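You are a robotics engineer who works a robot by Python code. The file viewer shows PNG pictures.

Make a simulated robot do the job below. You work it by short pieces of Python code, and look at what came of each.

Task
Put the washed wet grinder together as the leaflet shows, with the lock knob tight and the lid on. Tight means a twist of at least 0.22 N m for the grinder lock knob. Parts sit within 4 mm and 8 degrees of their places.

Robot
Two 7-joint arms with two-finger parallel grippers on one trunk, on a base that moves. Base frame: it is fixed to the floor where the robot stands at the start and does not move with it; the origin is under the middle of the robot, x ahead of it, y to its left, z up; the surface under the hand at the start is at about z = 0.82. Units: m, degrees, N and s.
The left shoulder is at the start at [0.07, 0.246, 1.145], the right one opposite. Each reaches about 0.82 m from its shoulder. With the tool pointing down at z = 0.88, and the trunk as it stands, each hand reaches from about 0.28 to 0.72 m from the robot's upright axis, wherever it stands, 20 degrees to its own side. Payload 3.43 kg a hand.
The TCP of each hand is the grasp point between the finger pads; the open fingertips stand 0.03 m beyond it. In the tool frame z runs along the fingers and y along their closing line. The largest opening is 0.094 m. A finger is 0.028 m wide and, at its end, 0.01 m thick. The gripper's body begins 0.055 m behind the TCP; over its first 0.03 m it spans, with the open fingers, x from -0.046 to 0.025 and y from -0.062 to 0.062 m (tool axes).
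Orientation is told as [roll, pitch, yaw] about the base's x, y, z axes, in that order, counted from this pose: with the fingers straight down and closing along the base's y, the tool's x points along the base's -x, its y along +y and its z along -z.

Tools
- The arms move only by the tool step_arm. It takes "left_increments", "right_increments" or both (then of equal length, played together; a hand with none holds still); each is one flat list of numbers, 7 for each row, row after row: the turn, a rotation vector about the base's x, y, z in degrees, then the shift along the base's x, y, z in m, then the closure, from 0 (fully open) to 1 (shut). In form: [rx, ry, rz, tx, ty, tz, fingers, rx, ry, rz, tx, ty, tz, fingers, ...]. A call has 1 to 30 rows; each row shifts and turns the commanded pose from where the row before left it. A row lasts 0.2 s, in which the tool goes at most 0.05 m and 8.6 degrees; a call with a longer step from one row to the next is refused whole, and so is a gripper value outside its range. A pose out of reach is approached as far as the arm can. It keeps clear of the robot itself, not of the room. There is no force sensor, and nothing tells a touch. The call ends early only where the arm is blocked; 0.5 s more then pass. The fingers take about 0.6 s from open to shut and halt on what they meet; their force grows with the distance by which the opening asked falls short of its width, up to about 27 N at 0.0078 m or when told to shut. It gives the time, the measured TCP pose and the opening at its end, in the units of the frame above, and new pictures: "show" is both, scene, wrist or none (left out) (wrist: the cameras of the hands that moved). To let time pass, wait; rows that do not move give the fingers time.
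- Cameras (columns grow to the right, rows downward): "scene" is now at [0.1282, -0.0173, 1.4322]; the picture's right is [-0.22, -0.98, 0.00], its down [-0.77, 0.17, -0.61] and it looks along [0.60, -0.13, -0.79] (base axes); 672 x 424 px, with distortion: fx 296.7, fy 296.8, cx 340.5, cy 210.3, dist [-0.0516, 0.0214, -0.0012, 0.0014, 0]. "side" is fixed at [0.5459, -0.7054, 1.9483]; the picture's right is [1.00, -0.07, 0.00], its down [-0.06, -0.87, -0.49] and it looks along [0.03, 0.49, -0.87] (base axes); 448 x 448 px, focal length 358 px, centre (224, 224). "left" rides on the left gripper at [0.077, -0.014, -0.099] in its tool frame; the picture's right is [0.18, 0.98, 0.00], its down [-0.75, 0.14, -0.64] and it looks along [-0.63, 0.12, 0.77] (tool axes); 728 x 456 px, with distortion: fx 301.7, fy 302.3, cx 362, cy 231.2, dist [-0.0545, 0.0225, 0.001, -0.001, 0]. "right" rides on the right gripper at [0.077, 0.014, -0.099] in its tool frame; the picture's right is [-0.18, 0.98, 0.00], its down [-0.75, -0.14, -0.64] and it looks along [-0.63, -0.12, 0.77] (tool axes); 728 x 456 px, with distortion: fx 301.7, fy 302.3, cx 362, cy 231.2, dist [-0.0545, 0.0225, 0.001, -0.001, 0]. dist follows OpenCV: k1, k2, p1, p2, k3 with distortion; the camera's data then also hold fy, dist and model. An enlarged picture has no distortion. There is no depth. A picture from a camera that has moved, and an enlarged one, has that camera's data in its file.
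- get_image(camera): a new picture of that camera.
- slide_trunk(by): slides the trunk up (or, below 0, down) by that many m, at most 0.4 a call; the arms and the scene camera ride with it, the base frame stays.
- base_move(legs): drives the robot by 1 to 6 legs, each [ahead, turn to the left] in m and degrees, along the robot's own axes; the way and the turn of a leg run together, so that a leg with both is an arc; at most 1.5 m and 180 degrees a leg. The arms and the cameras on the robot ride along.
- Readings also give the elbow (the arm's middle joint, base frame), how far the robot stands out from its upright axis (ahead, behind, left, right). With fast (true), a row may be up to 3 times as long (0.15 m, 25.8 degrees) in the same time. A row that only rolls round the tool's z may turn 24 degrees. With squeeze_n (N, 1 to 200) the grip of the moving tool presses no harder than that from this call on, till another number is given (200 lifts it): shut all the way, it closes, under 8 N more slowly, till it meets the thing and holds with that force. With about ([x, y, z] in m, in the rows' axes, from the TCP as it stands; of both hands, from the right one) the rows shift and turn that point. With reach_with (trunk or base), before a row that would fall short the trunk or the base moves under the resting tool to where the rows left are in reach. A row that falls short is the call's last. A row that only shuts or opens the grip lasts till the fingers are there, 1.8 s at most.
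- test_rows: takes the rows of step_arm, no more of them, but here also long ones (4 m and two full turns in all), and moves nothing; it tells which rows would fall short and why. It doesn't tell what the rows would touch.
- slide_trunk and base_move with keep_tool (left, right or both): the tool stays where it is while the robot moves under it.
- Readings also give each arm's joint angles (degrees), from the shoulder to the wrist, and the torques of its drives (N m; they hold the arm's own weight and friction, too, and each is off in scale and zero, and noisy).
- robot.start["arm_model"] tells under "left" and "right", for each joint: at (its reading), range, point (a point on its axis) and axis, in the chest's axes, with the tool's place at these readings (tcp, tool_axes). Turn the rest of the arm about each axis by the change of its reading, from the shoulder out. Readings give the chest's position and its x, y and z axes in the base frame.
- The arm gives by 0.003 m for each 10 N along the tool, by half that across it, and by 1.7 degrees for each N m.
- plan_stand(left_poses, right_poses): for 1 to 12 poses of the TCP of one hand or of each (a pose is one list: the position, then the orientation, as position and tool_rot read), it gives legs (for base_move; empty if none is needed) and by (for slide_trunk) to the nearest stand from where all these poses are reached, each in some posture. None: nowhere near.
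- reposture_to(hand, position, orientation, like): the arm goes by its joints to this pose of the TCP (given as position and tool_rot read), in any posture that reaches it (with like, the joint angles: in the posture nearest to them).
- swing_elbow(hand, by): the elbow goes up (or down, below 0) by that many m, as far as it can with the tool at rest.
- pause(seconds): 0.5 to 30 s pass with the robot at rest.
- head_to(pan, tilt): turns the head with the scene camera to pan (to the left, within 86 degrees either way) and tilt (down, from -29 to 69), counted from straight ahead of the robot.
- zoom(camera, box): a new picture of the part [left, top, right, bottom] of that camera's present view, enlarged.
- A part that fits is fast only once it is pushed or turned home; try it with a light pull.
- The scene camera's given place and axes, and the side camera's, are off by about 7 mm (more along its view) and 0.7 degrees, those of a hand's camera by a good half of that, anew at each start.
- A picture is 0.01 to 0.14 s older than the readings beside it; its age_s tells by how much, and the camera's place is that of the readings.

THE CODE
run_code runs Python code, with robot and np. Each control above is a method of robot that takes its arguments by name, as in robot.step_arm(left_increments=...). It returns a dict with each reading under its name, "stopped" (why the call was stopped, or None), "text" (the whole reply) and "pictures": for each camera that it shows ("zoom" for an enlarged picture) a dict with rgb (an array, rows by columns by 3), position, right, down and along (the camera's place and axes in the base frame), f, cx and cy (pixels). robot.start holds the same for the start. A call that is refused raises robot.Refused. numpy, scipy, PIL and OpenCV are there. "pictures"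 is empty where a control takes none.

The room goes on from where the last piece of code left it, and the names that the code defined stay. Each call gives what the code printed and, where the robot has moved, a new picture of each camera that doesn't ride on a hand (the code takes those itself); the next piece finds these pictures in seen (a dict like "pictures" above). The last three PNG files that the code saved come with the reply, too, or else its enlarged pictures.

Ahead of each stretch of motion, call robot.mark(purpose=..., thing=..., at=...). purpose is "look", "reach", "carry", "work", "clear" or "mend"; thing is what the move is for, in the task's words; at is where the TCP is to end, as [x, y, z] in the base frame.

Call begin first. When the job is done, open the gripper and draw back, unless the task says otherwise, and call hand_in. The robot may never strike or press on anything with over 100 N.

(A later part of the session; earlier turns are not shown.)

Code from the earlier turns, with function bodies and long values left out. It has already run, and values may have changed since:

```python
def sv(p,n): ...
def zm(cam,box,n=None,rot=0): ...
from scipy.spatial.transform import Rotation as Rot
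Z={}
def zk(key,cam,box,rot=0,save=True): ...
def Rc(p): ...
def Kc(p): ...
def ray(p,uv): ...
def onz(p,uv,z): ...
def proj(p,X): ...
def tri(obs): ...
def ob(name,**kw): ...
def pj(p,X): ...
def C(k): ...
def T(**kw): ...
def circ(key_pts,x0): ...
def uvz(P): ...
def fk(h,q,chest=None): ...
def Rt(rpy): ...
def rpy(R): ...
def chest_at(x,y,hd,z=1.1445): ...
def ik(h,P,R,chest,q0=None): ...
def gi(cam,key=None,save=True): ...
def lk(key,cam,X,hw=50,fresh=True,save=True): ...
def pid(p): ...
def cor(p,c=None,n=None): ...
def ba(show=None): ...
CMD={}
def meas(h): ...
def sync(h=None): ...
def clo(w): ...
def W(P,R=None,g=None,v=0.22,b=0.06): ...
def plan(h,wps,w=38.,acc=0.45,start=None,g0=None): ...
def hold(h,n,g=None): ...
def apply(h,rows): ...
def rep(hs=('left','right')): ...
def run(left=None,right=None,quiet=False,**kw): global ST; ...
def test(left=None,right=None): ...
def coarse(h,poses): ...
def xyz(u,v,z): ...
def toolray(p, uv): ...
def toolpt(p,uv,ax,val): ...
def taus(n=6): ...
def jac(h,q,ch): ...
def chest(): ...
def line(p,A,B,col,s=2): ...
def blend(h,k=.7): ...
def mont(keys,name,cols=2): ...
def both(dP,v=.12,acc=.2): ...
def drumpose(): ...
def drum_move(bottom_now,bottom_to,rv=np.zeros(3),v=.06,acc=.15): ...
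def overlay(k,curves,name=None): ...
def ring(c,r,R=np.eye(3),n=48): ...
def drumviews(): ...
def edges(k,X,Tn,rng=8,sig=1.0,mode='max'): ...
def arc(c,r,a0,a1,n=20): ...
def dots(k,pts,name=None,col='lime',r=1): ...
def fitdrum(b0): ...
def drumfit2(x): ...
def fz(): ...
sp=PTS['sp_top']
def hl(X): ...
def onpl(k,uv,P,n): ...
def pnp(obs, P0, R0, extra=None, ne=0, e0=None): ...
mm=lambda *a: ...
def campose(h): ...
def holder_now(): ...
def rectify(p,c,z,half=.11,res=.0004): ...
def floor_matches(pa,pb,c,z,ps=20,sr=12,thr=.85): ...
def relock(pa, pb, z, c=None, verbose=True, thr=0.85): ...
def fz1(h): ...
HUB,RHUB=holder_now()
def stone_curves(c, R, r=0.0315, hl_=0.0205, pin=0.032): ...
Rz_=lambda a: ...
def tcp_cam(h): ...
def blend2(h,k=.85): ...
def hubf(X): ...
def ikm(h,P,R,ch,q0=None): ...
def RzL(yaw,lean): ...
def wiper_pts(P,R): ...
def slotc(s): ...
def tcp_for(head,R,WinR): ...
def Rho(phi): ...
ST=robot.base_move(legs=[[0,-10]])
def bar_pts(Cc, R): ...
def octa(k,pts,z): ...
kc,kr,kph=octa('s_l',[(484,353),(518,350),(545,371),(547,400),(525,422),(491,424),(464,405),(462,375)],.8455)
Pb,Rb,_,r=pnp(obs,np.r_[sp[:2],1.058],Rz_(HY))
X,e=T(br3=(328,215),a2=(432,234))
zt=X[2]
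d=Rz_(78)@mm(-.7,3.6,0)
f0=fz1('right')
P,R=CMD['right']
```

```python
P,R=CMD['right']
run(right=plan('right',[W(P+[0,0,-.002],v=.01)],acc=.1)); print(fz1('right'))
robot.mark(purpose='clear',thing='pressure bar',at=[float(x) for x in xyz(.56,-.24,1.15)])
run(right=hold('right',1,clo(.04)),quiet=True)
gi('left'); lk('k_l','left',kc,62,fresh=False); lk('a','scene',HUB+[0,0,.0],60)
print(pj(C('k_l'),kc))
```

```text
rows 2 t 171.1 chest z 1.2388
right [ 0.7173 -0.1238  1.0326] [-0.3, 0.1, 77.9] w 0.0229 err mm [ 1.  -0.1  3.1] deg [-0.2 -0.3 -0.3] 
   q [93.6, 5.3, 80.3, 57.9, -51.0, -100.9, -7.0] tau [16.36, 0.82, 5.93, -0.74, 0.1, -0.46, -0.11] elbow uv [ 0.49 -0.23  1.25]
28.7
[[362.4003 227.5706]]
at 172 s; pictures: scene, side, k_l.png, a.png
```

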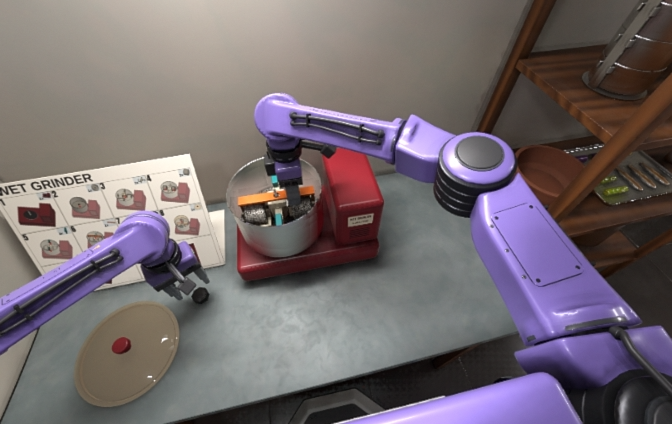

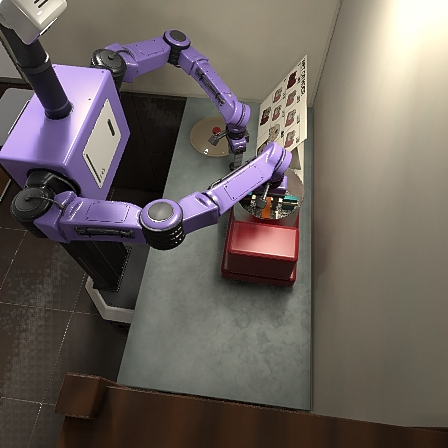

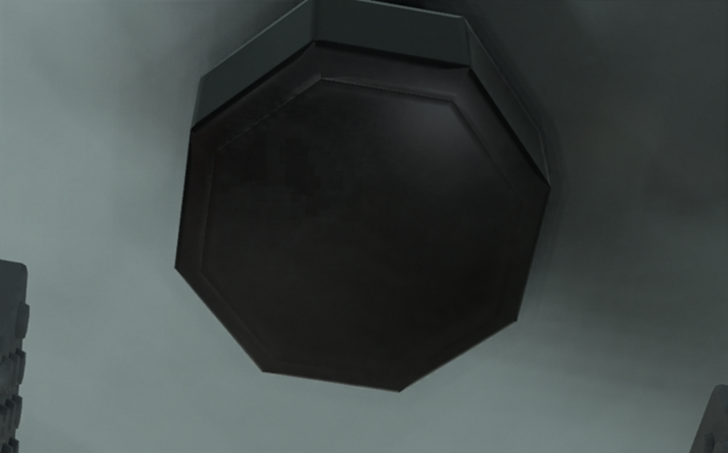

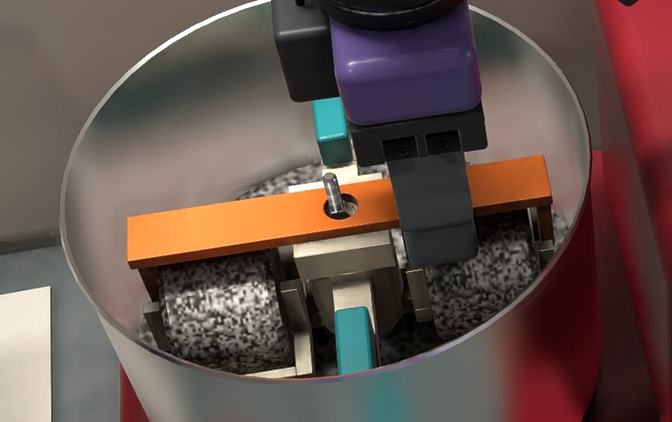

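```python
pts=[(315,41),(470,67),(550,185),(517,321),(401,391),(263,372),(174,268),(191,129)]
for z in (.843,.8445,.846): print(z,octa('k_l',pts,z))
print('corner tri',T(k_l=(315,41),s_sc=(124,165)),T(k_l=(470,67),s_sc=(85,156)),T(k_l=(191,129),s_sc=(171,148)))
print('lower corner',T(k_l=(465,17),s_sc=(97,182)),T(k_l=(201,77),s_sc=(181,176)))
kc2,kr,kph=octa('k_l',pts,.8445); YK=[0,0,kph]; gp=np.r_[kc2[:2],.863]
robot.mark(purpose='reach',thing='lock knob',at=[float(x) for x in gp])
CMD['left']=((tcp_cam('left')[0]*2+meas('left')[0])/3,CMD['left'][1])
rl=plan('left',[W(gp+[0,0,.025],YK,clo(.05),b=.01,v=.09),W(gp,v=.06)])
P,R=CMD['right']
rr=plan('right',[W(P+[0,0,.03],v=.1,b=0),W(P+[-.003,-.003,.09],b=.04),W(xyz(.50,-.22,1.14),[0,0,-5])])
run(left=rl,right=rr)
zk('kg0','left',[280,140,440,250],save=False)
run(left=hold('left',1,1.)); zk('kg1','left',[280,140,440,250],save=False); mont(['kg0','kg1'],'m.png'); lk('a','scene',HUB+[0,0,.0],60); lk('b','side',HUB+[0,0,.0],38)
```

```text
0.843 (array([0.6455, 0.1652, 0.843 ]), np.float64(0.02000792268050522), np.float64(15.090546217746837))
0.8445 (array([0.6449, 0.1649, 0.8445]), np.float64(0.019827996666919742), np.float64(15.090546217746795))
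0.846 (array([0.6442, 0.1646, 0.846 ]), np.float64(0.019648070653334255), np.float64(15.090546217746782))
corner tri (array([0.626 , 0.1597, 0.8466]), array([7.4, 7.4])) (array([0.6198, 0.1698, 0.8591]), array([5.4, 5.4])) (array([0.6469, 0.1519, 0.8272]), array([5.8, 5.8]))
lower corner (array([0.6202, 0.1703, 0.8448]), array([5.5, 5.5])) (array([0.6472, 0.1524, 0.8111]), array([6.2, 6.2]))
rows 17 t 175.7 chest z 1.2406
left [0.643  0.166  0.8632] [0.2, 0.0, 14.8] w 0.0494 err mm [-1.9  1.1  0.2] deg [ 0.2  0.1 -0.3] 
   q [56.9, 59.4, 98.8, 104.3, -85.0, -89.7, 99.9] tau [12.13, 3.14, 8.07, 2.95, 0.1, -0.04, 0.03] elbow uv [0.36 0.5  1.15]
right [ 0.4517 -0.3085  1.1399] [0.2, -0.3, -5.0] w 0.0397 err mm [ 1.2  0.5 -0.1] deg [ 0.2 -0.3  0. ] 
   q [134.6, 69.0, 60.8, 131.6, -35.1, -109.2, 86.7] tau [8.97, -4.45, 6.63, -2.49, 0.11, -0.09, 0.0] elbow uv [ 0.29 -0.49  1.32]
rows 1 t 176.4 chest z 1.2406
left [0.6432 0.1661 0.863 ] [0.2, 0.0, 14.9] w 0.0364 err mm [-1.7  1.2  0. ] deg [ 0.2  0.1 -0.2] 
   q [56.9, 59.4, 98.8, 104.3, -85.0, -89.7, 99.8] tau [12.61, 2.83, 8.23, 2.6, 0.1, 0.03, -0.02] elbow uv [0.36 0.5  1.15]
at 176 s; pictures: scene, side, m.png, a.png, b.png
```

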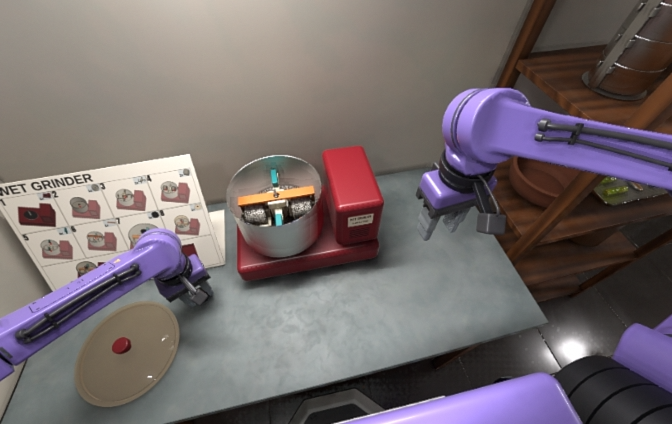

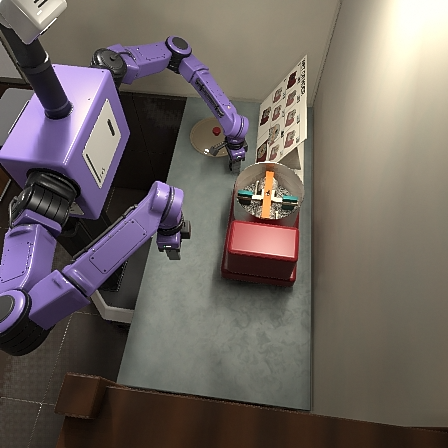

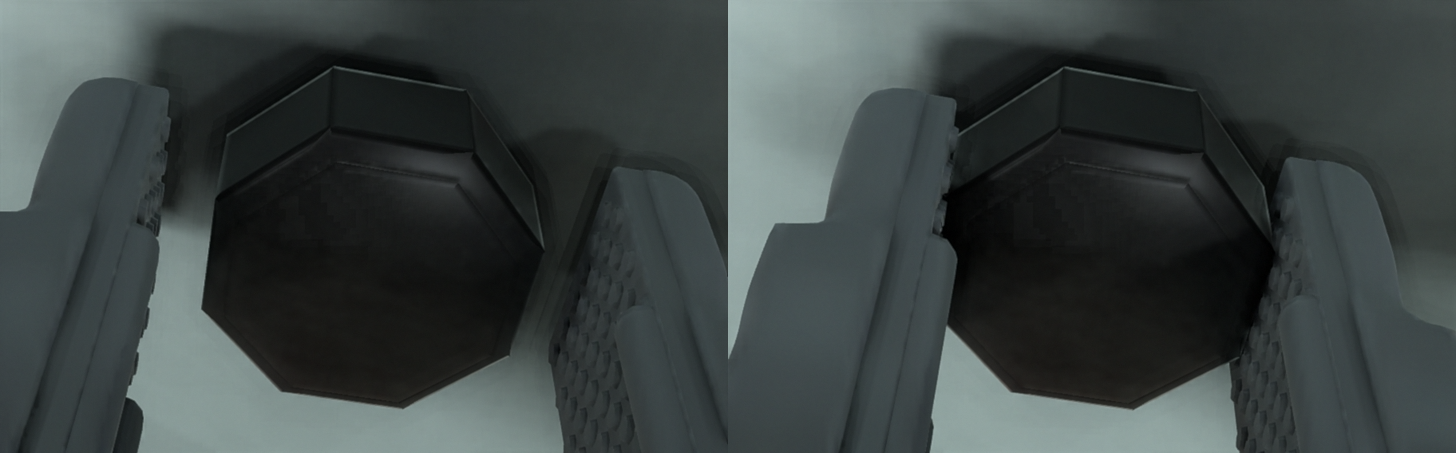

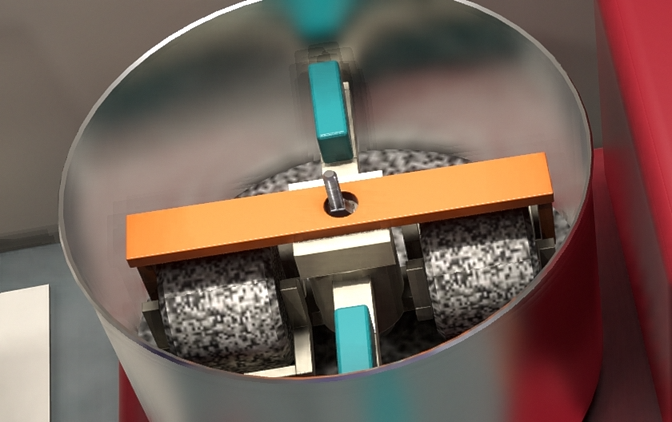

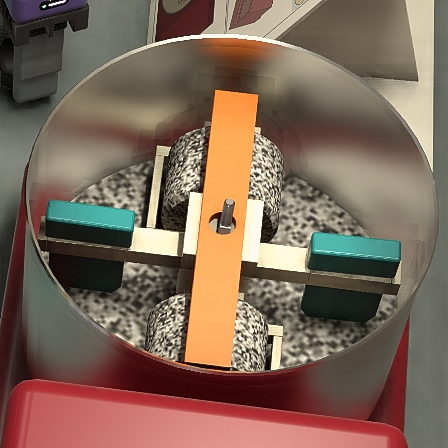

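```python
kp=[(332,129),(478,153),(546,250),(512,355),(406,408),(283,391),(203,309),(218,201)]
for z in (.017,.0185,.02):
    X=np.array([toolpt(Z['kg1'],uv,2,z) for uv in kp]); c=X.mean(0); print(z,c,np.linalg.norm(X-c,axis=1).mean()*2*np.cos(np.pi/8))
X=np.array([toolpt(Z['kg1'],uv,2,.0185) for uv in kp]); KT=X.mean(0)
o,d=toolray(Z['kg1'],(336,66)); print('head bottom z',(o+d*(X[0][0]-o[0])/d[0]))
robot.mark(purpose='carry',thing='lock knob',at=[float(sp[0]),float(sp[1]),1.06])
YS=68.; RS=Rt([0,0,YS]); Ps=np.r_[sp[:2],0]-RS@np.r_[KT[:2],0]
P,R=CMD['left']; blend2('left',.6); P,R=CMD['left']
rl=plan('left',[W(P+[-.01,0,.10],v=.18,b=.05),W([P[0]+.01,P[1]-.04,1.125],[0,0,35],b=.06),W(Ps+[0,0,1.12],RS,b=.02),W(Ps+[0,0,1.086],v=.08)])
test(left=rl); run(left=rl)
print([l for l in ST['text'].split('\n') if 'allow' in l])
zk('kg2','left',[280,100,440,250]); lk('a','scene',sp,40); lk('b','side',sp,32)
```

```text
0.017 [ 0.0005 -0.0008  0.017 ] 0.03608985595072152
0.0185 [-0.0006 -0.0006  0.0185] 0.03657243871123106
0.02 [-0.0017 -0.0004  0.02  ] 0.0370550214717406
head bottom z [ 0.0176 -0.0082  0.0328]
left reading-cmd [-1.7  1.2  0. ] cam-cmd [-1.1  0.2 -0.6] [ 0.19  0.06 -0.15]
16 rows: every row is in reach
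rows 16 t 180.1 chest z 1.242
left [ 0.726  -0.0859  1.0857] [0.0, -0.2, 68.0] w 0.0364 err mm [-2.4 -1.2 -0.3] deg [ 0.2 -0.1  0. ] 
   q [102.9, 11.4, 74.7, 63.4, -41.2, -102.1, 161.5] tau [18.39, 0.62, 7.46, -1.6, 0.02, 0.01, -0.05] elbow uv [0.5  0.29 1.3 ]
["left joints allow a turn about the tool's z of: [360.0, -50.0]"]
at 180 s; pictures: scene, side, kg2.png, a.png, b.png
```

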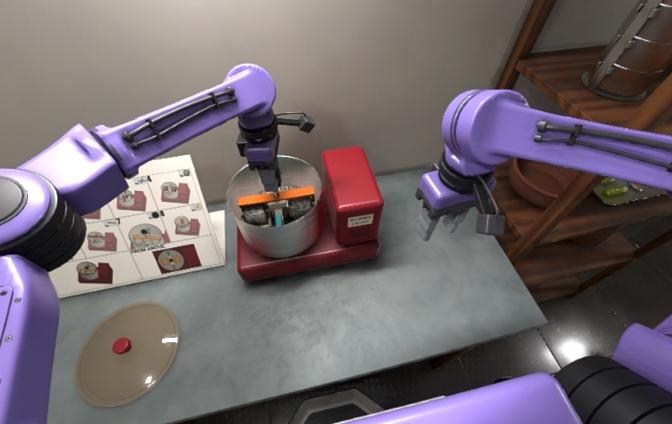

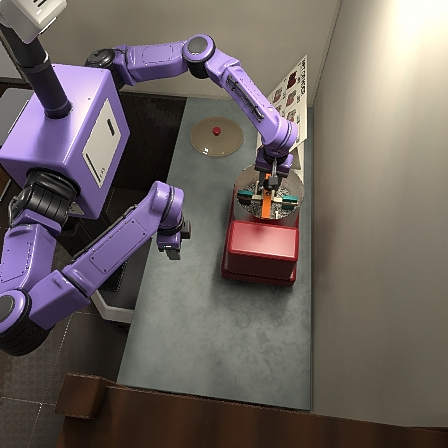

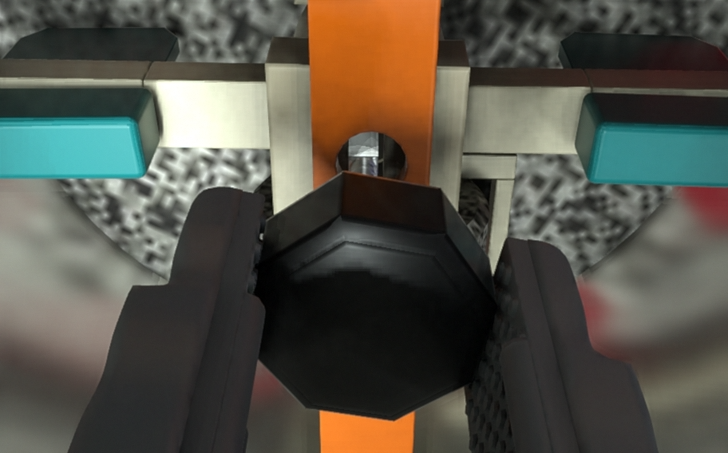

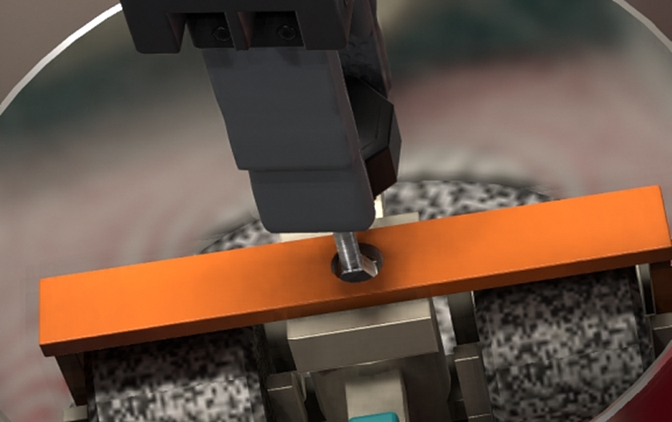

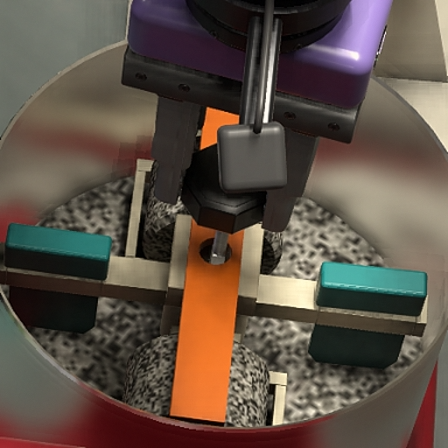

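```python
zk('kg3','left',[315,110,405,166]); zk('b2','side',[255,170,285,200])
Pt,Rt_=tcp_cam('left'); kw=Pt+Rt_@KT; print('knob top by hand',hubf(kw))
kp2=[(341,214),(444,226),(499,303),(466,386),(396,419),(307,407)]
print([hubf(onz(C('kg2'),uv,kw[2])) for uv in kp2])
for nm,m in dict(ktop_a=(-3.2,-2.95,4.8),ktop_b=(-3.2,2.95,4.8),kch_a=(-6.2,-2.95,0),kch_b=(-6.2,2.95,0)).items(): print(nm,pj(C('kg3'),np.r_[sp[:2],1.0062]+Rz_(78)@mm(*m)))
```

```text
knob top by hand [-1.8  0.5 60.6]
[array([-21.6,  -3.1,  60.6]), array([-19.9,  11.4,  60.6]), array([-6.9, 20.6, 60.6]), array([ 9.5, 17. , 60.6]), array([16.9,  5.8, 60.6]), array([14.5, -9.1, 60.6])]
ktop_a [[331.6709 337.6528]]
ktop_b [[409.8396 338.8366]]
kch_a [[333.1156 272.7809]]
kch_b [[410.552  273.9574]]
at 180 s; pictures: kg3.png, b2.png
```

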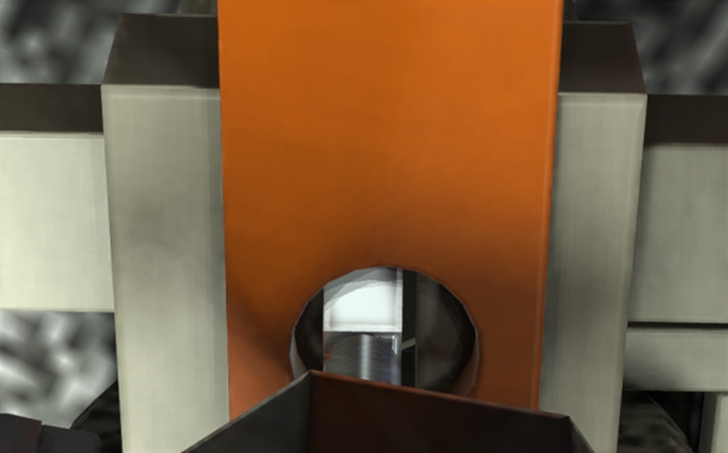

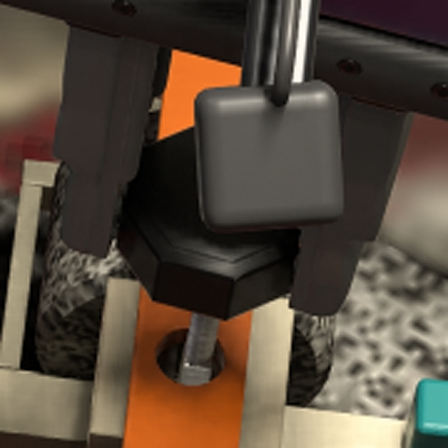

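```python
P,R=CMD['left']; d=Rz_(78)@mm(2.0,-1.8,0); f0=fz1('left'); z0=meas('left')[0][2]
run(left=plan('left',[W(P+d+[0,0,-.005],v=.02,b=.002),W(P+d+[0,0,-.016],v=.015)],acc=.1)); print(f0,fz1('left'),z0-meas('left')[0][2])
zk('kg3','left',[280,100,440,250]); zk('b2','side',[250,170,290,210])
```

```text
rows 6 t 181.5 chest z 1.242
left [ 0.7284 -0.084   1.0707] [0.0, -0.1, 67.9] w 0.0364 err mm [-2.2 -0.9  0.7] deg [ 0.1 -0.  -0.1] 
   q [101.7, 11.5, 73.8, 63.2, -42.6, -100.0, 160.0] tau [18.21, 0.68, 6.83, -1.9, -0.04, -0.06, -0.05] elbow uv [0.5  0.29 1.29]
32.1 31.4 0.015000000000000124
at 182 s; pictures: scene, side, kg3.png, b2.png
```

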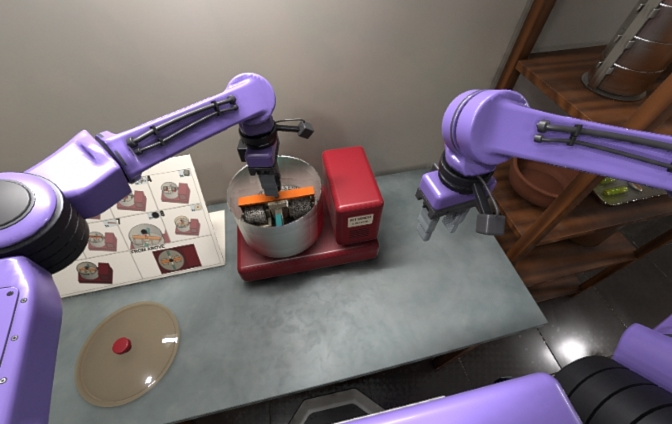

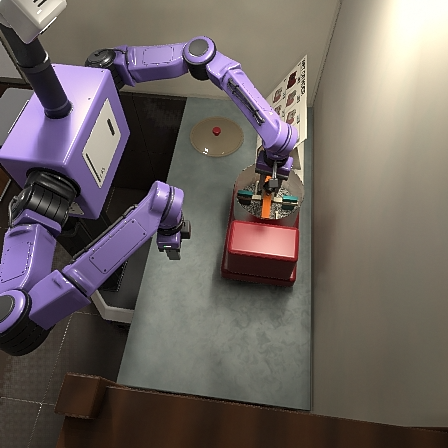

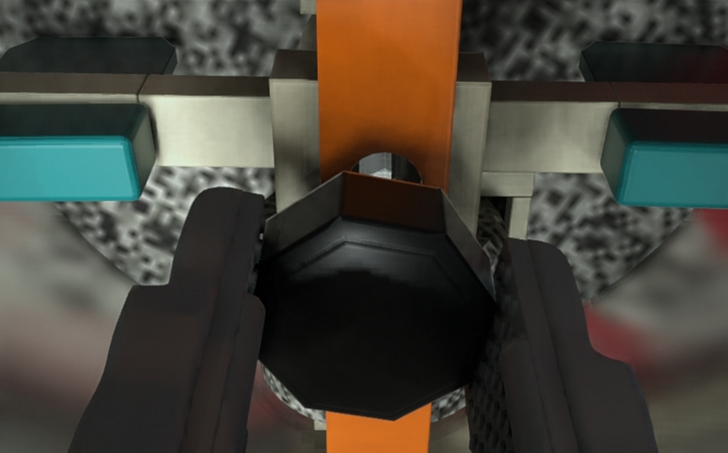

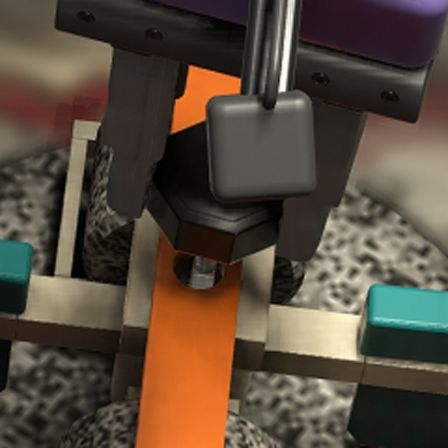

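```python
for i in range(5):
    P,R=CMD['left']
    run(left=plan('left',[W(P+[0,0,-.0035],v=.015)],acc=.2),quiet=True); f=fz1('left'); e=(meas('left')[0]-CMD['left'][0])*1000
    print(i,'z',meas('left')[0][2],'f',f,'err',e,ST['left_joint torques'])
    if f<28.5: break
zk('kg3','left',[280,100,440,250]); zk('b2','side',[250,170,290,210])
```

```text
0 z 1.0672 f 32.3 err [-1.4787 -0.9809  0.7   ] [18.68, 1.74, 6.9, -2.06, -0.18, -0.37, -0.02]
1 z 1.0633 f 31.2 err [-1.5787 -0.0809  0.3   ] [18.16, 1.23, 6.56, -2.08, -0.38, -0.23, -0.03]
2 z 1.0612 f 31.2 err [-1.5787 -0.4809  1.7   ] [18.06, 1.07, 6.56, -2.45, -0.4, -0.38, -0.03]
3 z 1.0584 f 28.0 err [-1.3787 -0.3809  2.4   ] [16.3, 2.45, 5.58, -2.08, -0.6, -0.69, 0.08]
at 184 s; pictures: scene, side, kg3.png, b2.png
```

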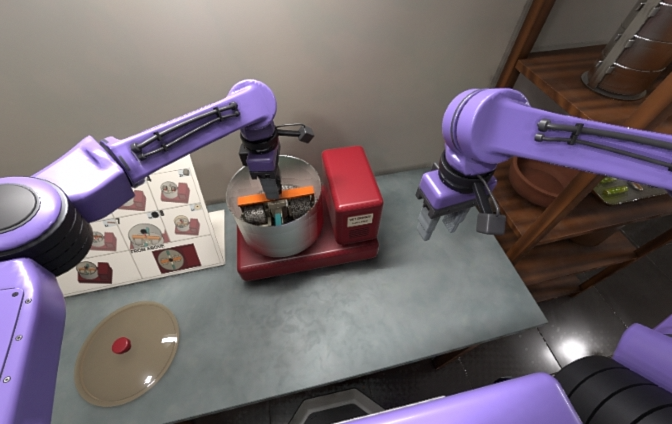

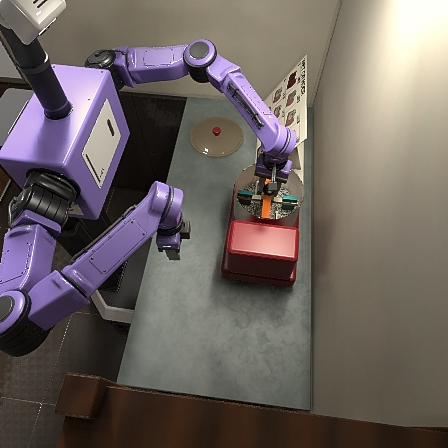

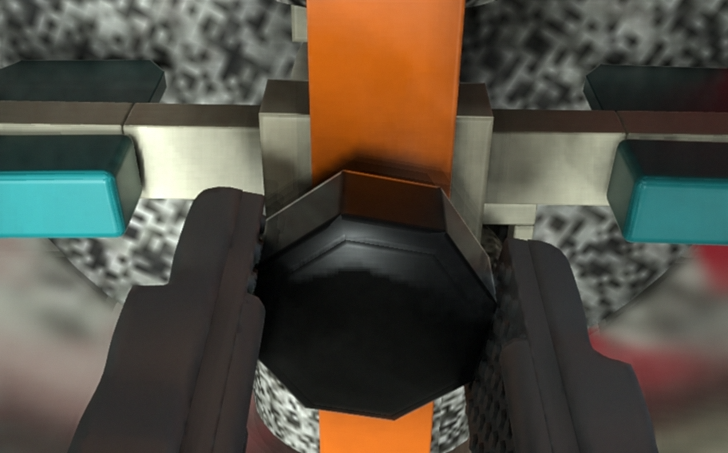

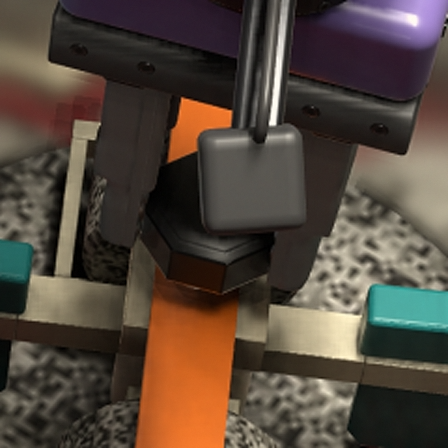

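```python
robot.mark(purpose='work',thing='lock knob',at=[float(x) for x in meas('left')[0]-[0,0,.004]])
TURN=0
def turn(angs,dz=0):
    global TURN
    rows=[[0,0,-a,0,0,0,1.] for a in angs]
    if dz: rows=[[0,0,-min(angs[0],6),0,0,dz,1.]]+rows; TURN+=min(angs[0],6)
    ok=run(left=np.array(rows,float),quiet=True); TURN+=sum(angs)
    P,R=meas('left'); lag=Rot.from_matrix(R@CMD['left'][1].T).as_rotvec(degrees=True)
    print('turn',TURN,'q7',ST['left_joint angles'][6],'tau7',ST['left_joint torques'][6],'tau56',ST['left_joint torques'][4:6],'z',P[2],'f',fz1('left'),'err',np.round((P-CMD['left'][0])*1000,1),'lag',np.round(lag,1),'w',ST['left_width'])
    return ok
turn([6,12,15,15,15,15,12]); zk('kg3','left',[280,100,440,250]); zk('b2','side',[250,170,290,210])
```

```text
turn 90 q7 76.4 tau7 -0.07 tau56 [-0.64, -0.17] z 1.0581 f 29.1 err [-1.6  0.1  2.1] lag [ 0.1 -0.   0.4] w 0.0364
at 186 s; pictures: scene, side, kg3.png, b2.png
```

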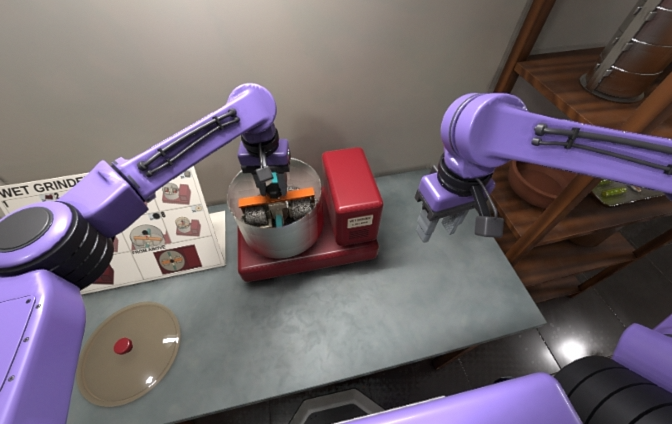

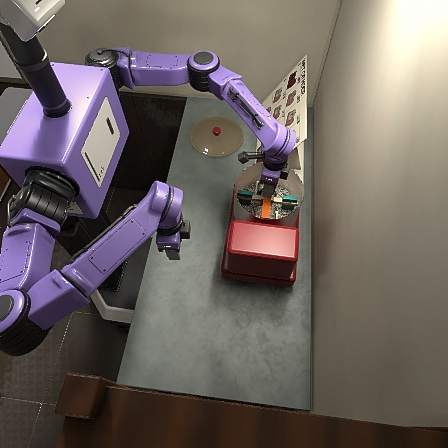

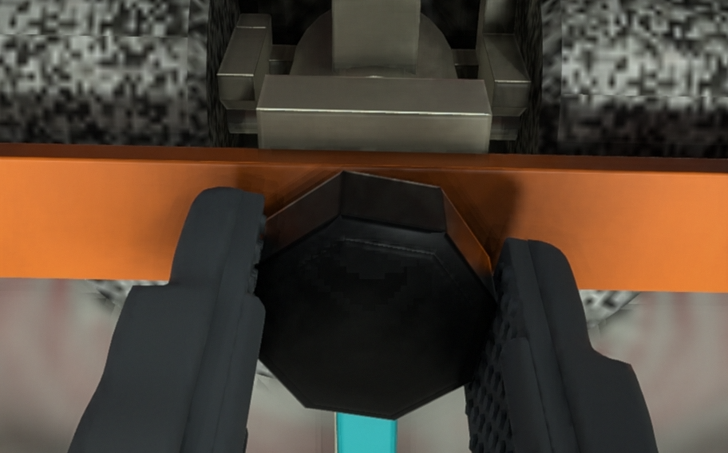

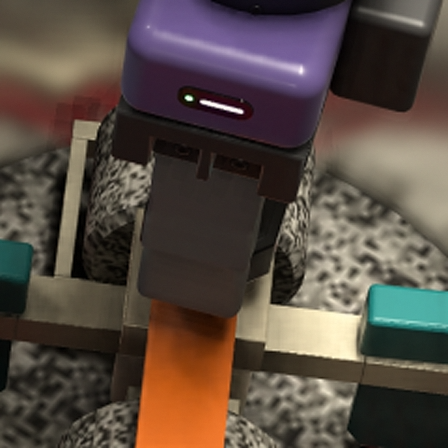

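```python
def tau7(): return ST['left_joint torques'][6]
for angs,dz in [([12,15,15,15,15,12],-.001),([12,15,12],-.0005),([12,15,12],-.0005),([12,12],-.0004),([12,12],0)]:
    if not turn(angs,dz) or abs(tau7()+.03)>.16: break
print([l for l in ST['text'].split('\n') if 'allow' in l]); rep(['left'])
zk('kg3','left',[280,100,440,250]); lk('a','scene',HUB,60)
```

```text
turn 180 q7 -9.3 tau7 -0.1 tau56 [-0.5, -0.25] z 1.0575 f 28.0 err [-2.6  0.2  2.5] lag [-0.1  0.   0.2] w 0.0364
turn 225 q7 -52.1 tau7 -0.06 tau56 [0.24, -0.41] z 1.0574 f 24.3 err [-2.4  0.   2.9] lag [-0.1 -0.1  0.4] w 0.0364
turn 270 q7 -95.7 tau7 -0.08 tau56 [0.41, -0.48] z 1.0572 f 24.4 err [-2.4 -0.3  3.2] lag [-0.1 -0.2  0.2] w 0.0364
turn 300 q7 -124.7 tau7 -0.09 tau56 [-0.19, -0.45] z 1.0571 f 25.1 err [-1.5 -2.1  3.5] lag [-0.2 -0.3  0.1] w 0.0364
turn 324 q7 -148.0 tau7 -0.04 tau56 [-0.64, -0.97] z 1.0571 f 23.0 err [-1.7 -2.2  3.5] lag [-0.2 -0.   0.3] w 0.0364
["left joints allow a turn about the tool's z of: [30.0, -360.0]"]
left [ 0.7289 -0.0853  1.0571] [0.0, 0.2, 104.3] w 0.0364 err mm [-1.7 -2.2  3.5] deg [-0.2 -0.   0.3] 
   q [71.6, 7.9, 121.5, 63.4, -70.8, -133.6, -148.0] tau [14.09, 1.63, 4.14, 1.9, -0.64, -0.97, -0.04] elbow uv [0.49 0.28 1.17]
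at 193 s; pictures: scene, side, kg3.png, a.png
```

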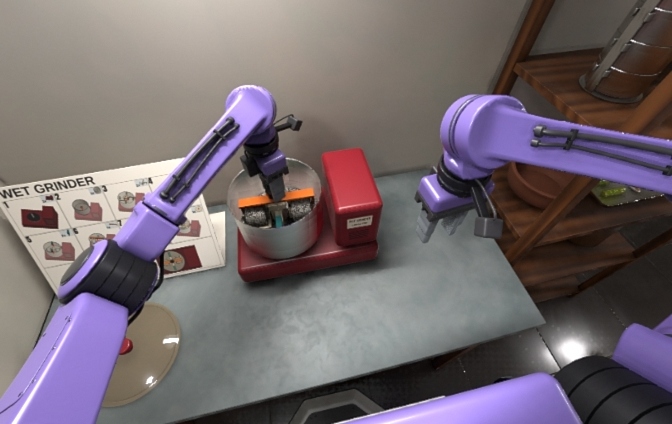

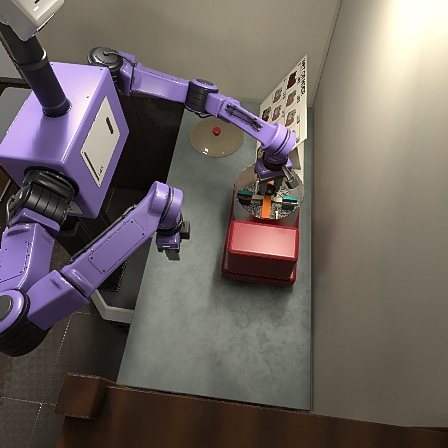

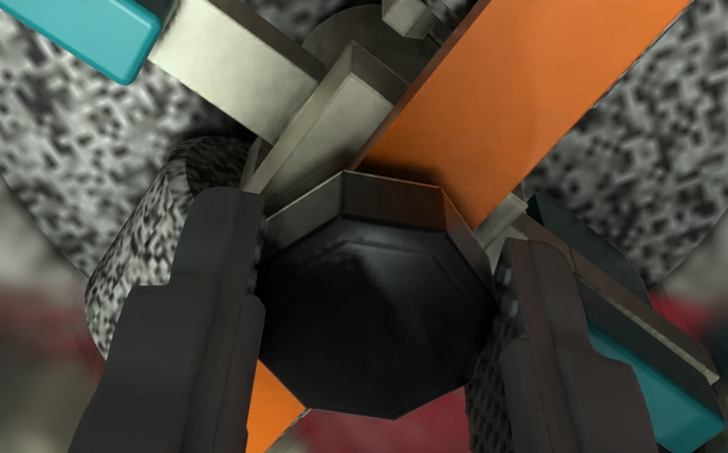

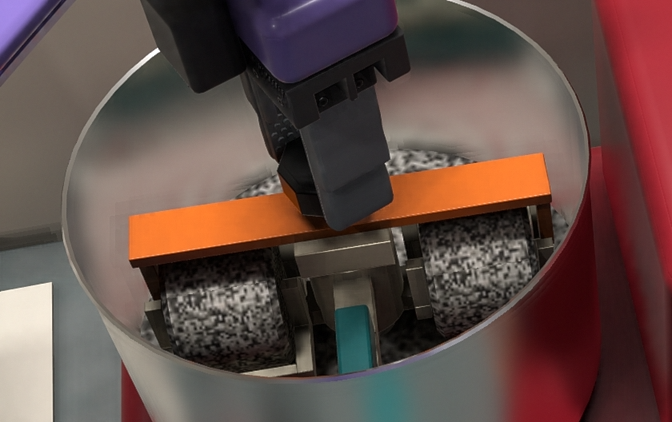

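```python
def regrip(back=315,dz=.0025):
    run(left=np.array([[0,0,0,0,0,dz,1.],[0,0,0,0,0,0,clo(.056)]]),quiet=True)
    run(left=hold('left',1,clo(.056)),quiet=True)
    n=int(np.ceil((back-24)/22.)); a=[12]+[(back-24)/n]*n+[12]
    run(left=np.array([[0,0,x,0,0,0,clo(.056)] for x in a]))
    zk('kg4','left',[280,100,440,250])
regrip()
lk('b','side',HUB,38)
```

```text
rows 16 t 197.5 chest z 1.2488
left [ 0.7306 -0.0834  1.0567] [0.2, -0.2, 59.1] w 0.0566 err mm [ 0.  -0.3  0.6] deg [0.3 0.1 0.1] 
   q [98.3, 11.6, 75.4, 62.9, -46.3, -99.4, 151.3] tau [19.28, -0.06, 7.46, -1.16, 0.18, 0.07, -0.03] elbow uv [0.5  0.29 1.28]
at 198 s; pictures: scene, side, kg4.png, b.png
```

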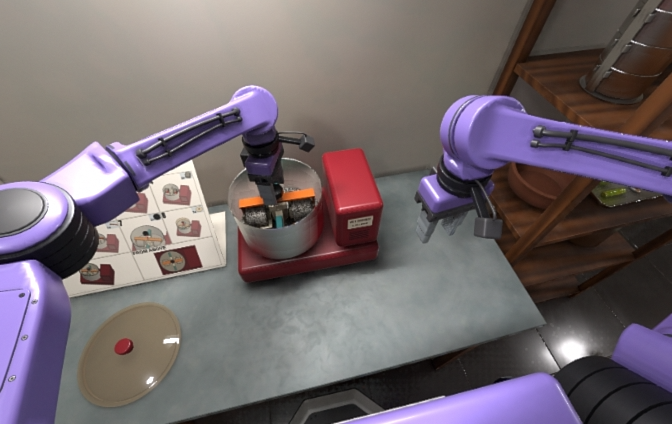

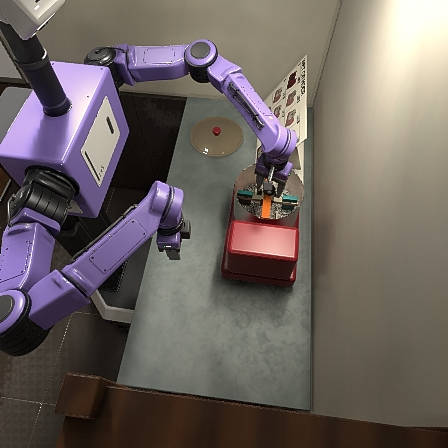

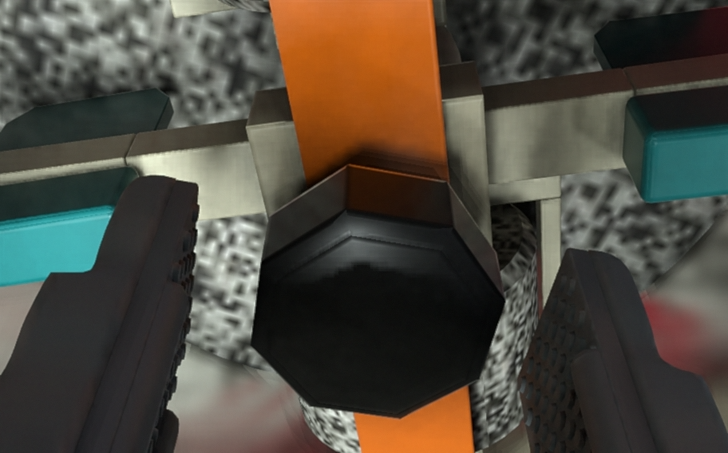

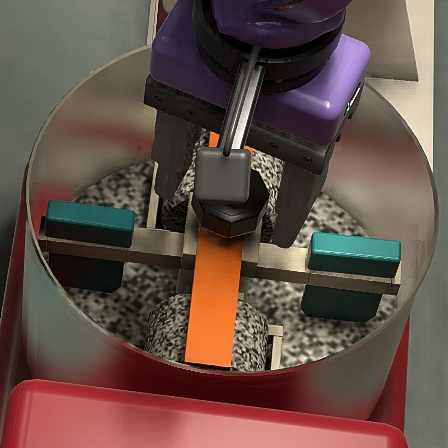

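```python
R=CMD['left'][1]; d=R@mm(.5,.8,0)
run(left=np.array([[0,0,0,*d,clo(.056)],[0,0,0,0,0,0,1.]]))
zk('kg3','left',[280,100,440,250],save=False)
for angs,dz in [([12,15,15,12],-.0012),([12,15,15,12],0),([12,15,12],-.0004),([12,15,15,12],0),([12,15,12],-.0004),([12,15,12],0)]:
    if not turn(angs,dz) or abs(tau7()+.04)>.14: break
print([l for l in ST['text'].split('\n') if 'allow' in l]); rep(['left'])
zk('kg5','left',[280,100,440,250],save=False); mont(['kg3','kg5'],'m.png'); lk('a','scene',HUB,60)
```

```text
rows 2 t 198.6 chest z 1.2465
left [ 0.73   -0.0833  1.0567] [0.0, -0.2, 59.2] w 0.0364 err mm [ 0.4 -0.2  0.6] deg [ 0.2 -0.1  0.2] 
   q [98.1, 12.1, 76.5, 63.6, -46.9, -100.1, 152.1] tau [18.17, 0.05, 7.23, -0.19, 0.32, -0.07, 0.07] elbow uv [0.5  0.3  1.28]
turn 384 q7 96.0 tau7 -0.08 tau56 [0.37, -0.28] z 1.0555 f 30.2 err [-0.1 -0.1  0.6] lag [-0.  -0.3  0.3] w 0.0364
turn 438 q7 45.0 tau7 -0.07 tau56 [0.04, -0.62] z 1.0561 f 29.7 err [ 0.1 -1.4  1.2] lag [-0.2 -0.2  0.5] w 0.0364
turn 483 q7 1.8 tau7 -0.08 tau56 [0.02, -0.67] z 1.0547 f 28.4 err [-0.6 -2.4  0.2] lag [-0.3  0.1  0.2] w 0.0364
turn 537 q7 -49.6 tau7 -0.09 tau56 [-0.07, -0.59] z 1.0549 f 28.7 err [-2.1 -0.7  0.4] lag [-0.3  0.3  0.2] w 0.0364
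turn 582 q7 -92.5 tau7 -0.03 tau56 [-0.25, -0.45] z 1.0558 f 29.5 err [-3.  -0.6  1.7] lag [0.  0.4 0.3] w 0.0364
turn 621 q7 -130.2 tau7 -0.04 tau56 [0.06, -0.1] z 1.0544 f 29.6 err [-1.4 -0.5  0.3] lag [0.3 0.2 0.1] w 0.0364
["left joints allow a turn about the tool's z of: [50.0, -350.0]"]
left [ 0.7282 -0.0836  1.0544] [0.0, -0.4, 122.1] w 0.0364 err mm [-1.4 -0.5  0.3] deg [0.3 0.2 0.1] 
   q [73.3, 8.6, 118.8, 63.4, -68.5, -132.6, -130.2] tau [16.83, -1.71, 6.17, 3.23, 0.06, -0.1, -0.04] elbow uv [0.49 0.28 1.18]
at 206 s; pictures: scene, side, m.png, a.png
```

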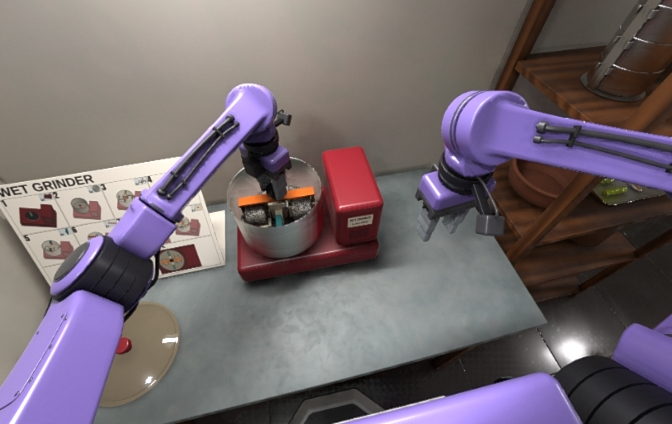

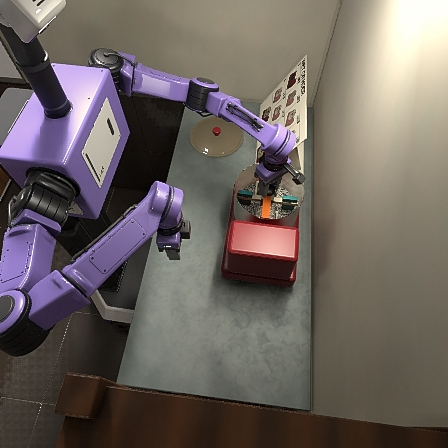

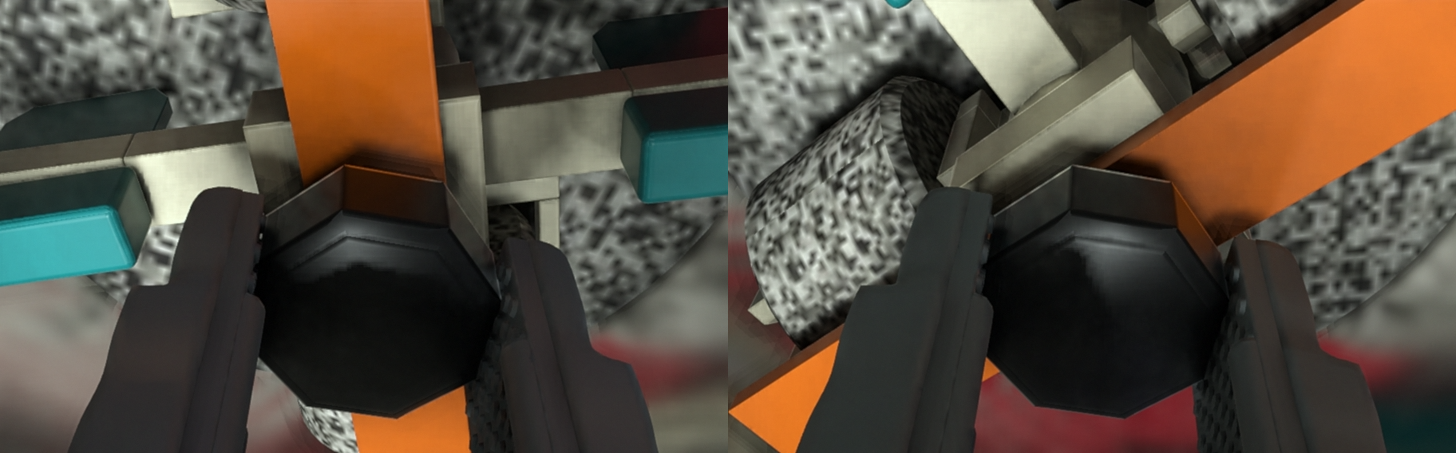

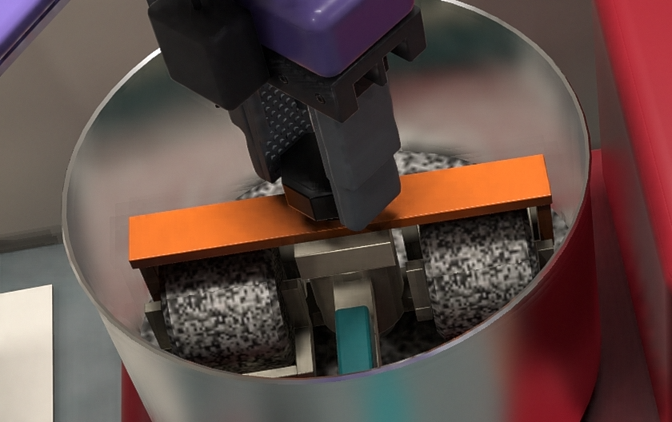

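```python
turn([8,10,8]); print([l for l in ST['text'].split('\n') if 'allow' in l]); rep(['left'])
```

```text
turn 647 q7 -155.2 tau7 -0.06 tau56 [0.19, 0.02] z 1.0543 f 32.5 err [-0.9 -0.4  0.2] lag [ 0.4 -0.1  0.1] w 0.0364
["left joints allow a turn about the tool's z of: [20.0, -360.0]"]
left [ 0.7287 -0.0835  1.0543] [-0.1, -0.4, 96.1] w 0.0364 err mm [-0.9 -0.4  0.2] deg [ 0.4 -0.1  0.1] 
   q [72.2, 7.9, 121.0, 63.4, -69.6, -134.6, -155.2] tau [18.62, -2.29, 6.32, 3.83, 0.19, 0.02, -0.06] elbow uv [0.49 0.28 1.17]
at 208 s; pictures: scene, side
```

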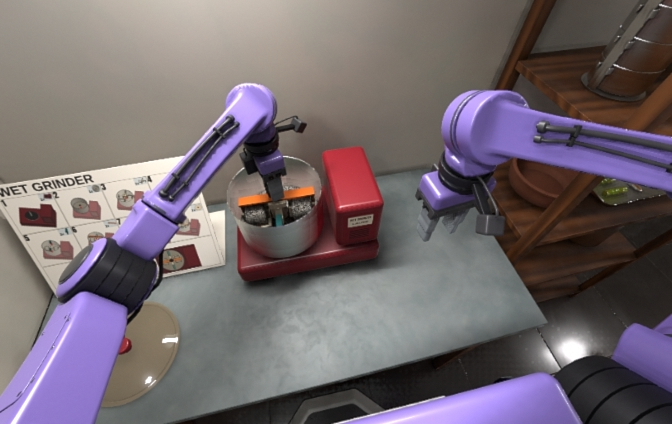

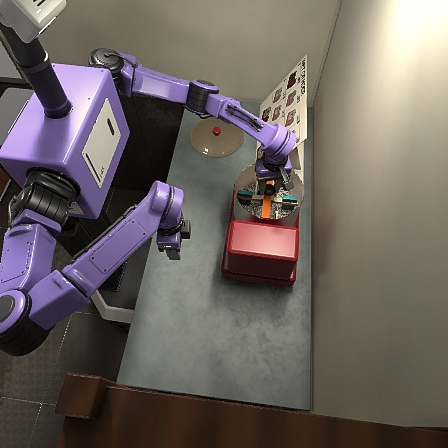

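```python
regrip(315,dz=0.)
run(left=hold('left',1,1.),quiet=True); print(ST['left_width'],tau7())
zk('kg3','left',[280,100,440,250],save=False)
for i in range(10):
    if not turn([10,12,8],-.0004 if i in(0,3,6) else 0) or abs(tau7()+.04)>.14: break
rep(['left'])
zk('kg5','left',[280,100,440,250],save=False); mont(['kg3','kg5'],'m.png'); lk('a','scene',HUB,60)
```

```text
rows 16 t 212.2 chest z 1.2493
left [ 0.7293 -0.0805  1.054 ] [0.1, -0.4, 51.5] w 0.0566 err mm [-0.3  2.6 -0.1] deg [ 0.4 -0.2  0.5] 
   q [96.5, 12.3, 78.3, 63.6, -48.6, -101.1, 144.9] tau [18.46, -0.13, 7.92, -1.37, 0.11, 0.07, -0.01] elbow uv [0.5  0.3  1.28]
0.0366 -0.03
turn 683 q7 111.2 tau7 -0.04 tau56 [0.96, -0.49] z 1.0542 f 29.0 err [ 0.6 -0.8  0.5] lag [ 0.1 -0.3  0.4] w 0.0366
turn 713 q7 82.4 tau7 0.0 tau56 [0.46, -0.47] z 1.054 f 30.6 err [-0.1 -1.2  0.3] lag [ 0.  -0.3  0.6] w 0.0366
turn 743 q7 53.8 tau7 0.09 tau56 [0.35, -0.78] z 1.053 f 33.7 err [ 1.1 -1.1 -0.7] lag [-0.2 -0.2  0.2] w 0.0366
turn 779 q7 20.7 tau7 -0.11 tau56 [0.11, -0.82] z 1.0533 f 30.5 err [-1.2 -2.4 -0. ] lag [-0.4 -0.2  0.5] w 0.0366
turn 809 q7 -8.4 tau7 -0.1 tau56 [-0.04, -0.51] z 1.0545 f 31.6 err [-1.2 -1.5  1.2] lag [-0.4  0.   0.3] w 0.0366
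turn 839 q7 -36.8 tau7 -0.09 tau56 [-0.1, -0.57] z 1.0544 f 32.5 err [-1.7 -1.1  1.1] lag [-0.2  0.2  0.4] w 0.0366
turn 875 q7 -71.1 tau7 -0.08 tau56 [-0.45, -0.59] z 1.0542 f 33.7 err [-2.  -1.   1.3] lag [-0.1  0.4  0.5] w 0.0366
turn 905 q7 -99.7 tau7 -0.1 tau56 [-0.36, -0.12] z 1.0525 f 31.6 err [-2.5 -0.6 -0.4] lag [0.  0.3 0.3] w 0.0366
turn 935 q7 -128.3 tau7 -0.12 tau56 [0.03, 0.07] z 1.0535 f 32.6 err [-1.6  0.1  0.6] lag [0.3 0.2 0.4] w 0.0366
turn 965 q7 -156.7 tau7 -0.08 tau56 [0.41, 0.01] z 1.0535 f 31.1 err [-1.8  0.3  0.6] lag [ 0.3 -0.1  0.2] w 0.0366
left [ 0.7278 -0.0828  1.0535] [-0.1, -0.3, 93.2] w 0.0366 err mm [-1.8  0.3  0.6] deg [ 0.3 -0.1  0.2] 
   q [72.4, 7.7, 122.0, 63.8, -68.6, -136.5, -156.7] tau [17.43, -1.82, 6.14, 4.81, 0.41, 0.01, -0.08] elbow uv [0.49 0.28 1.16]
at 226 s; pictures: scene, side, kg4.png, m.png, a.png
```

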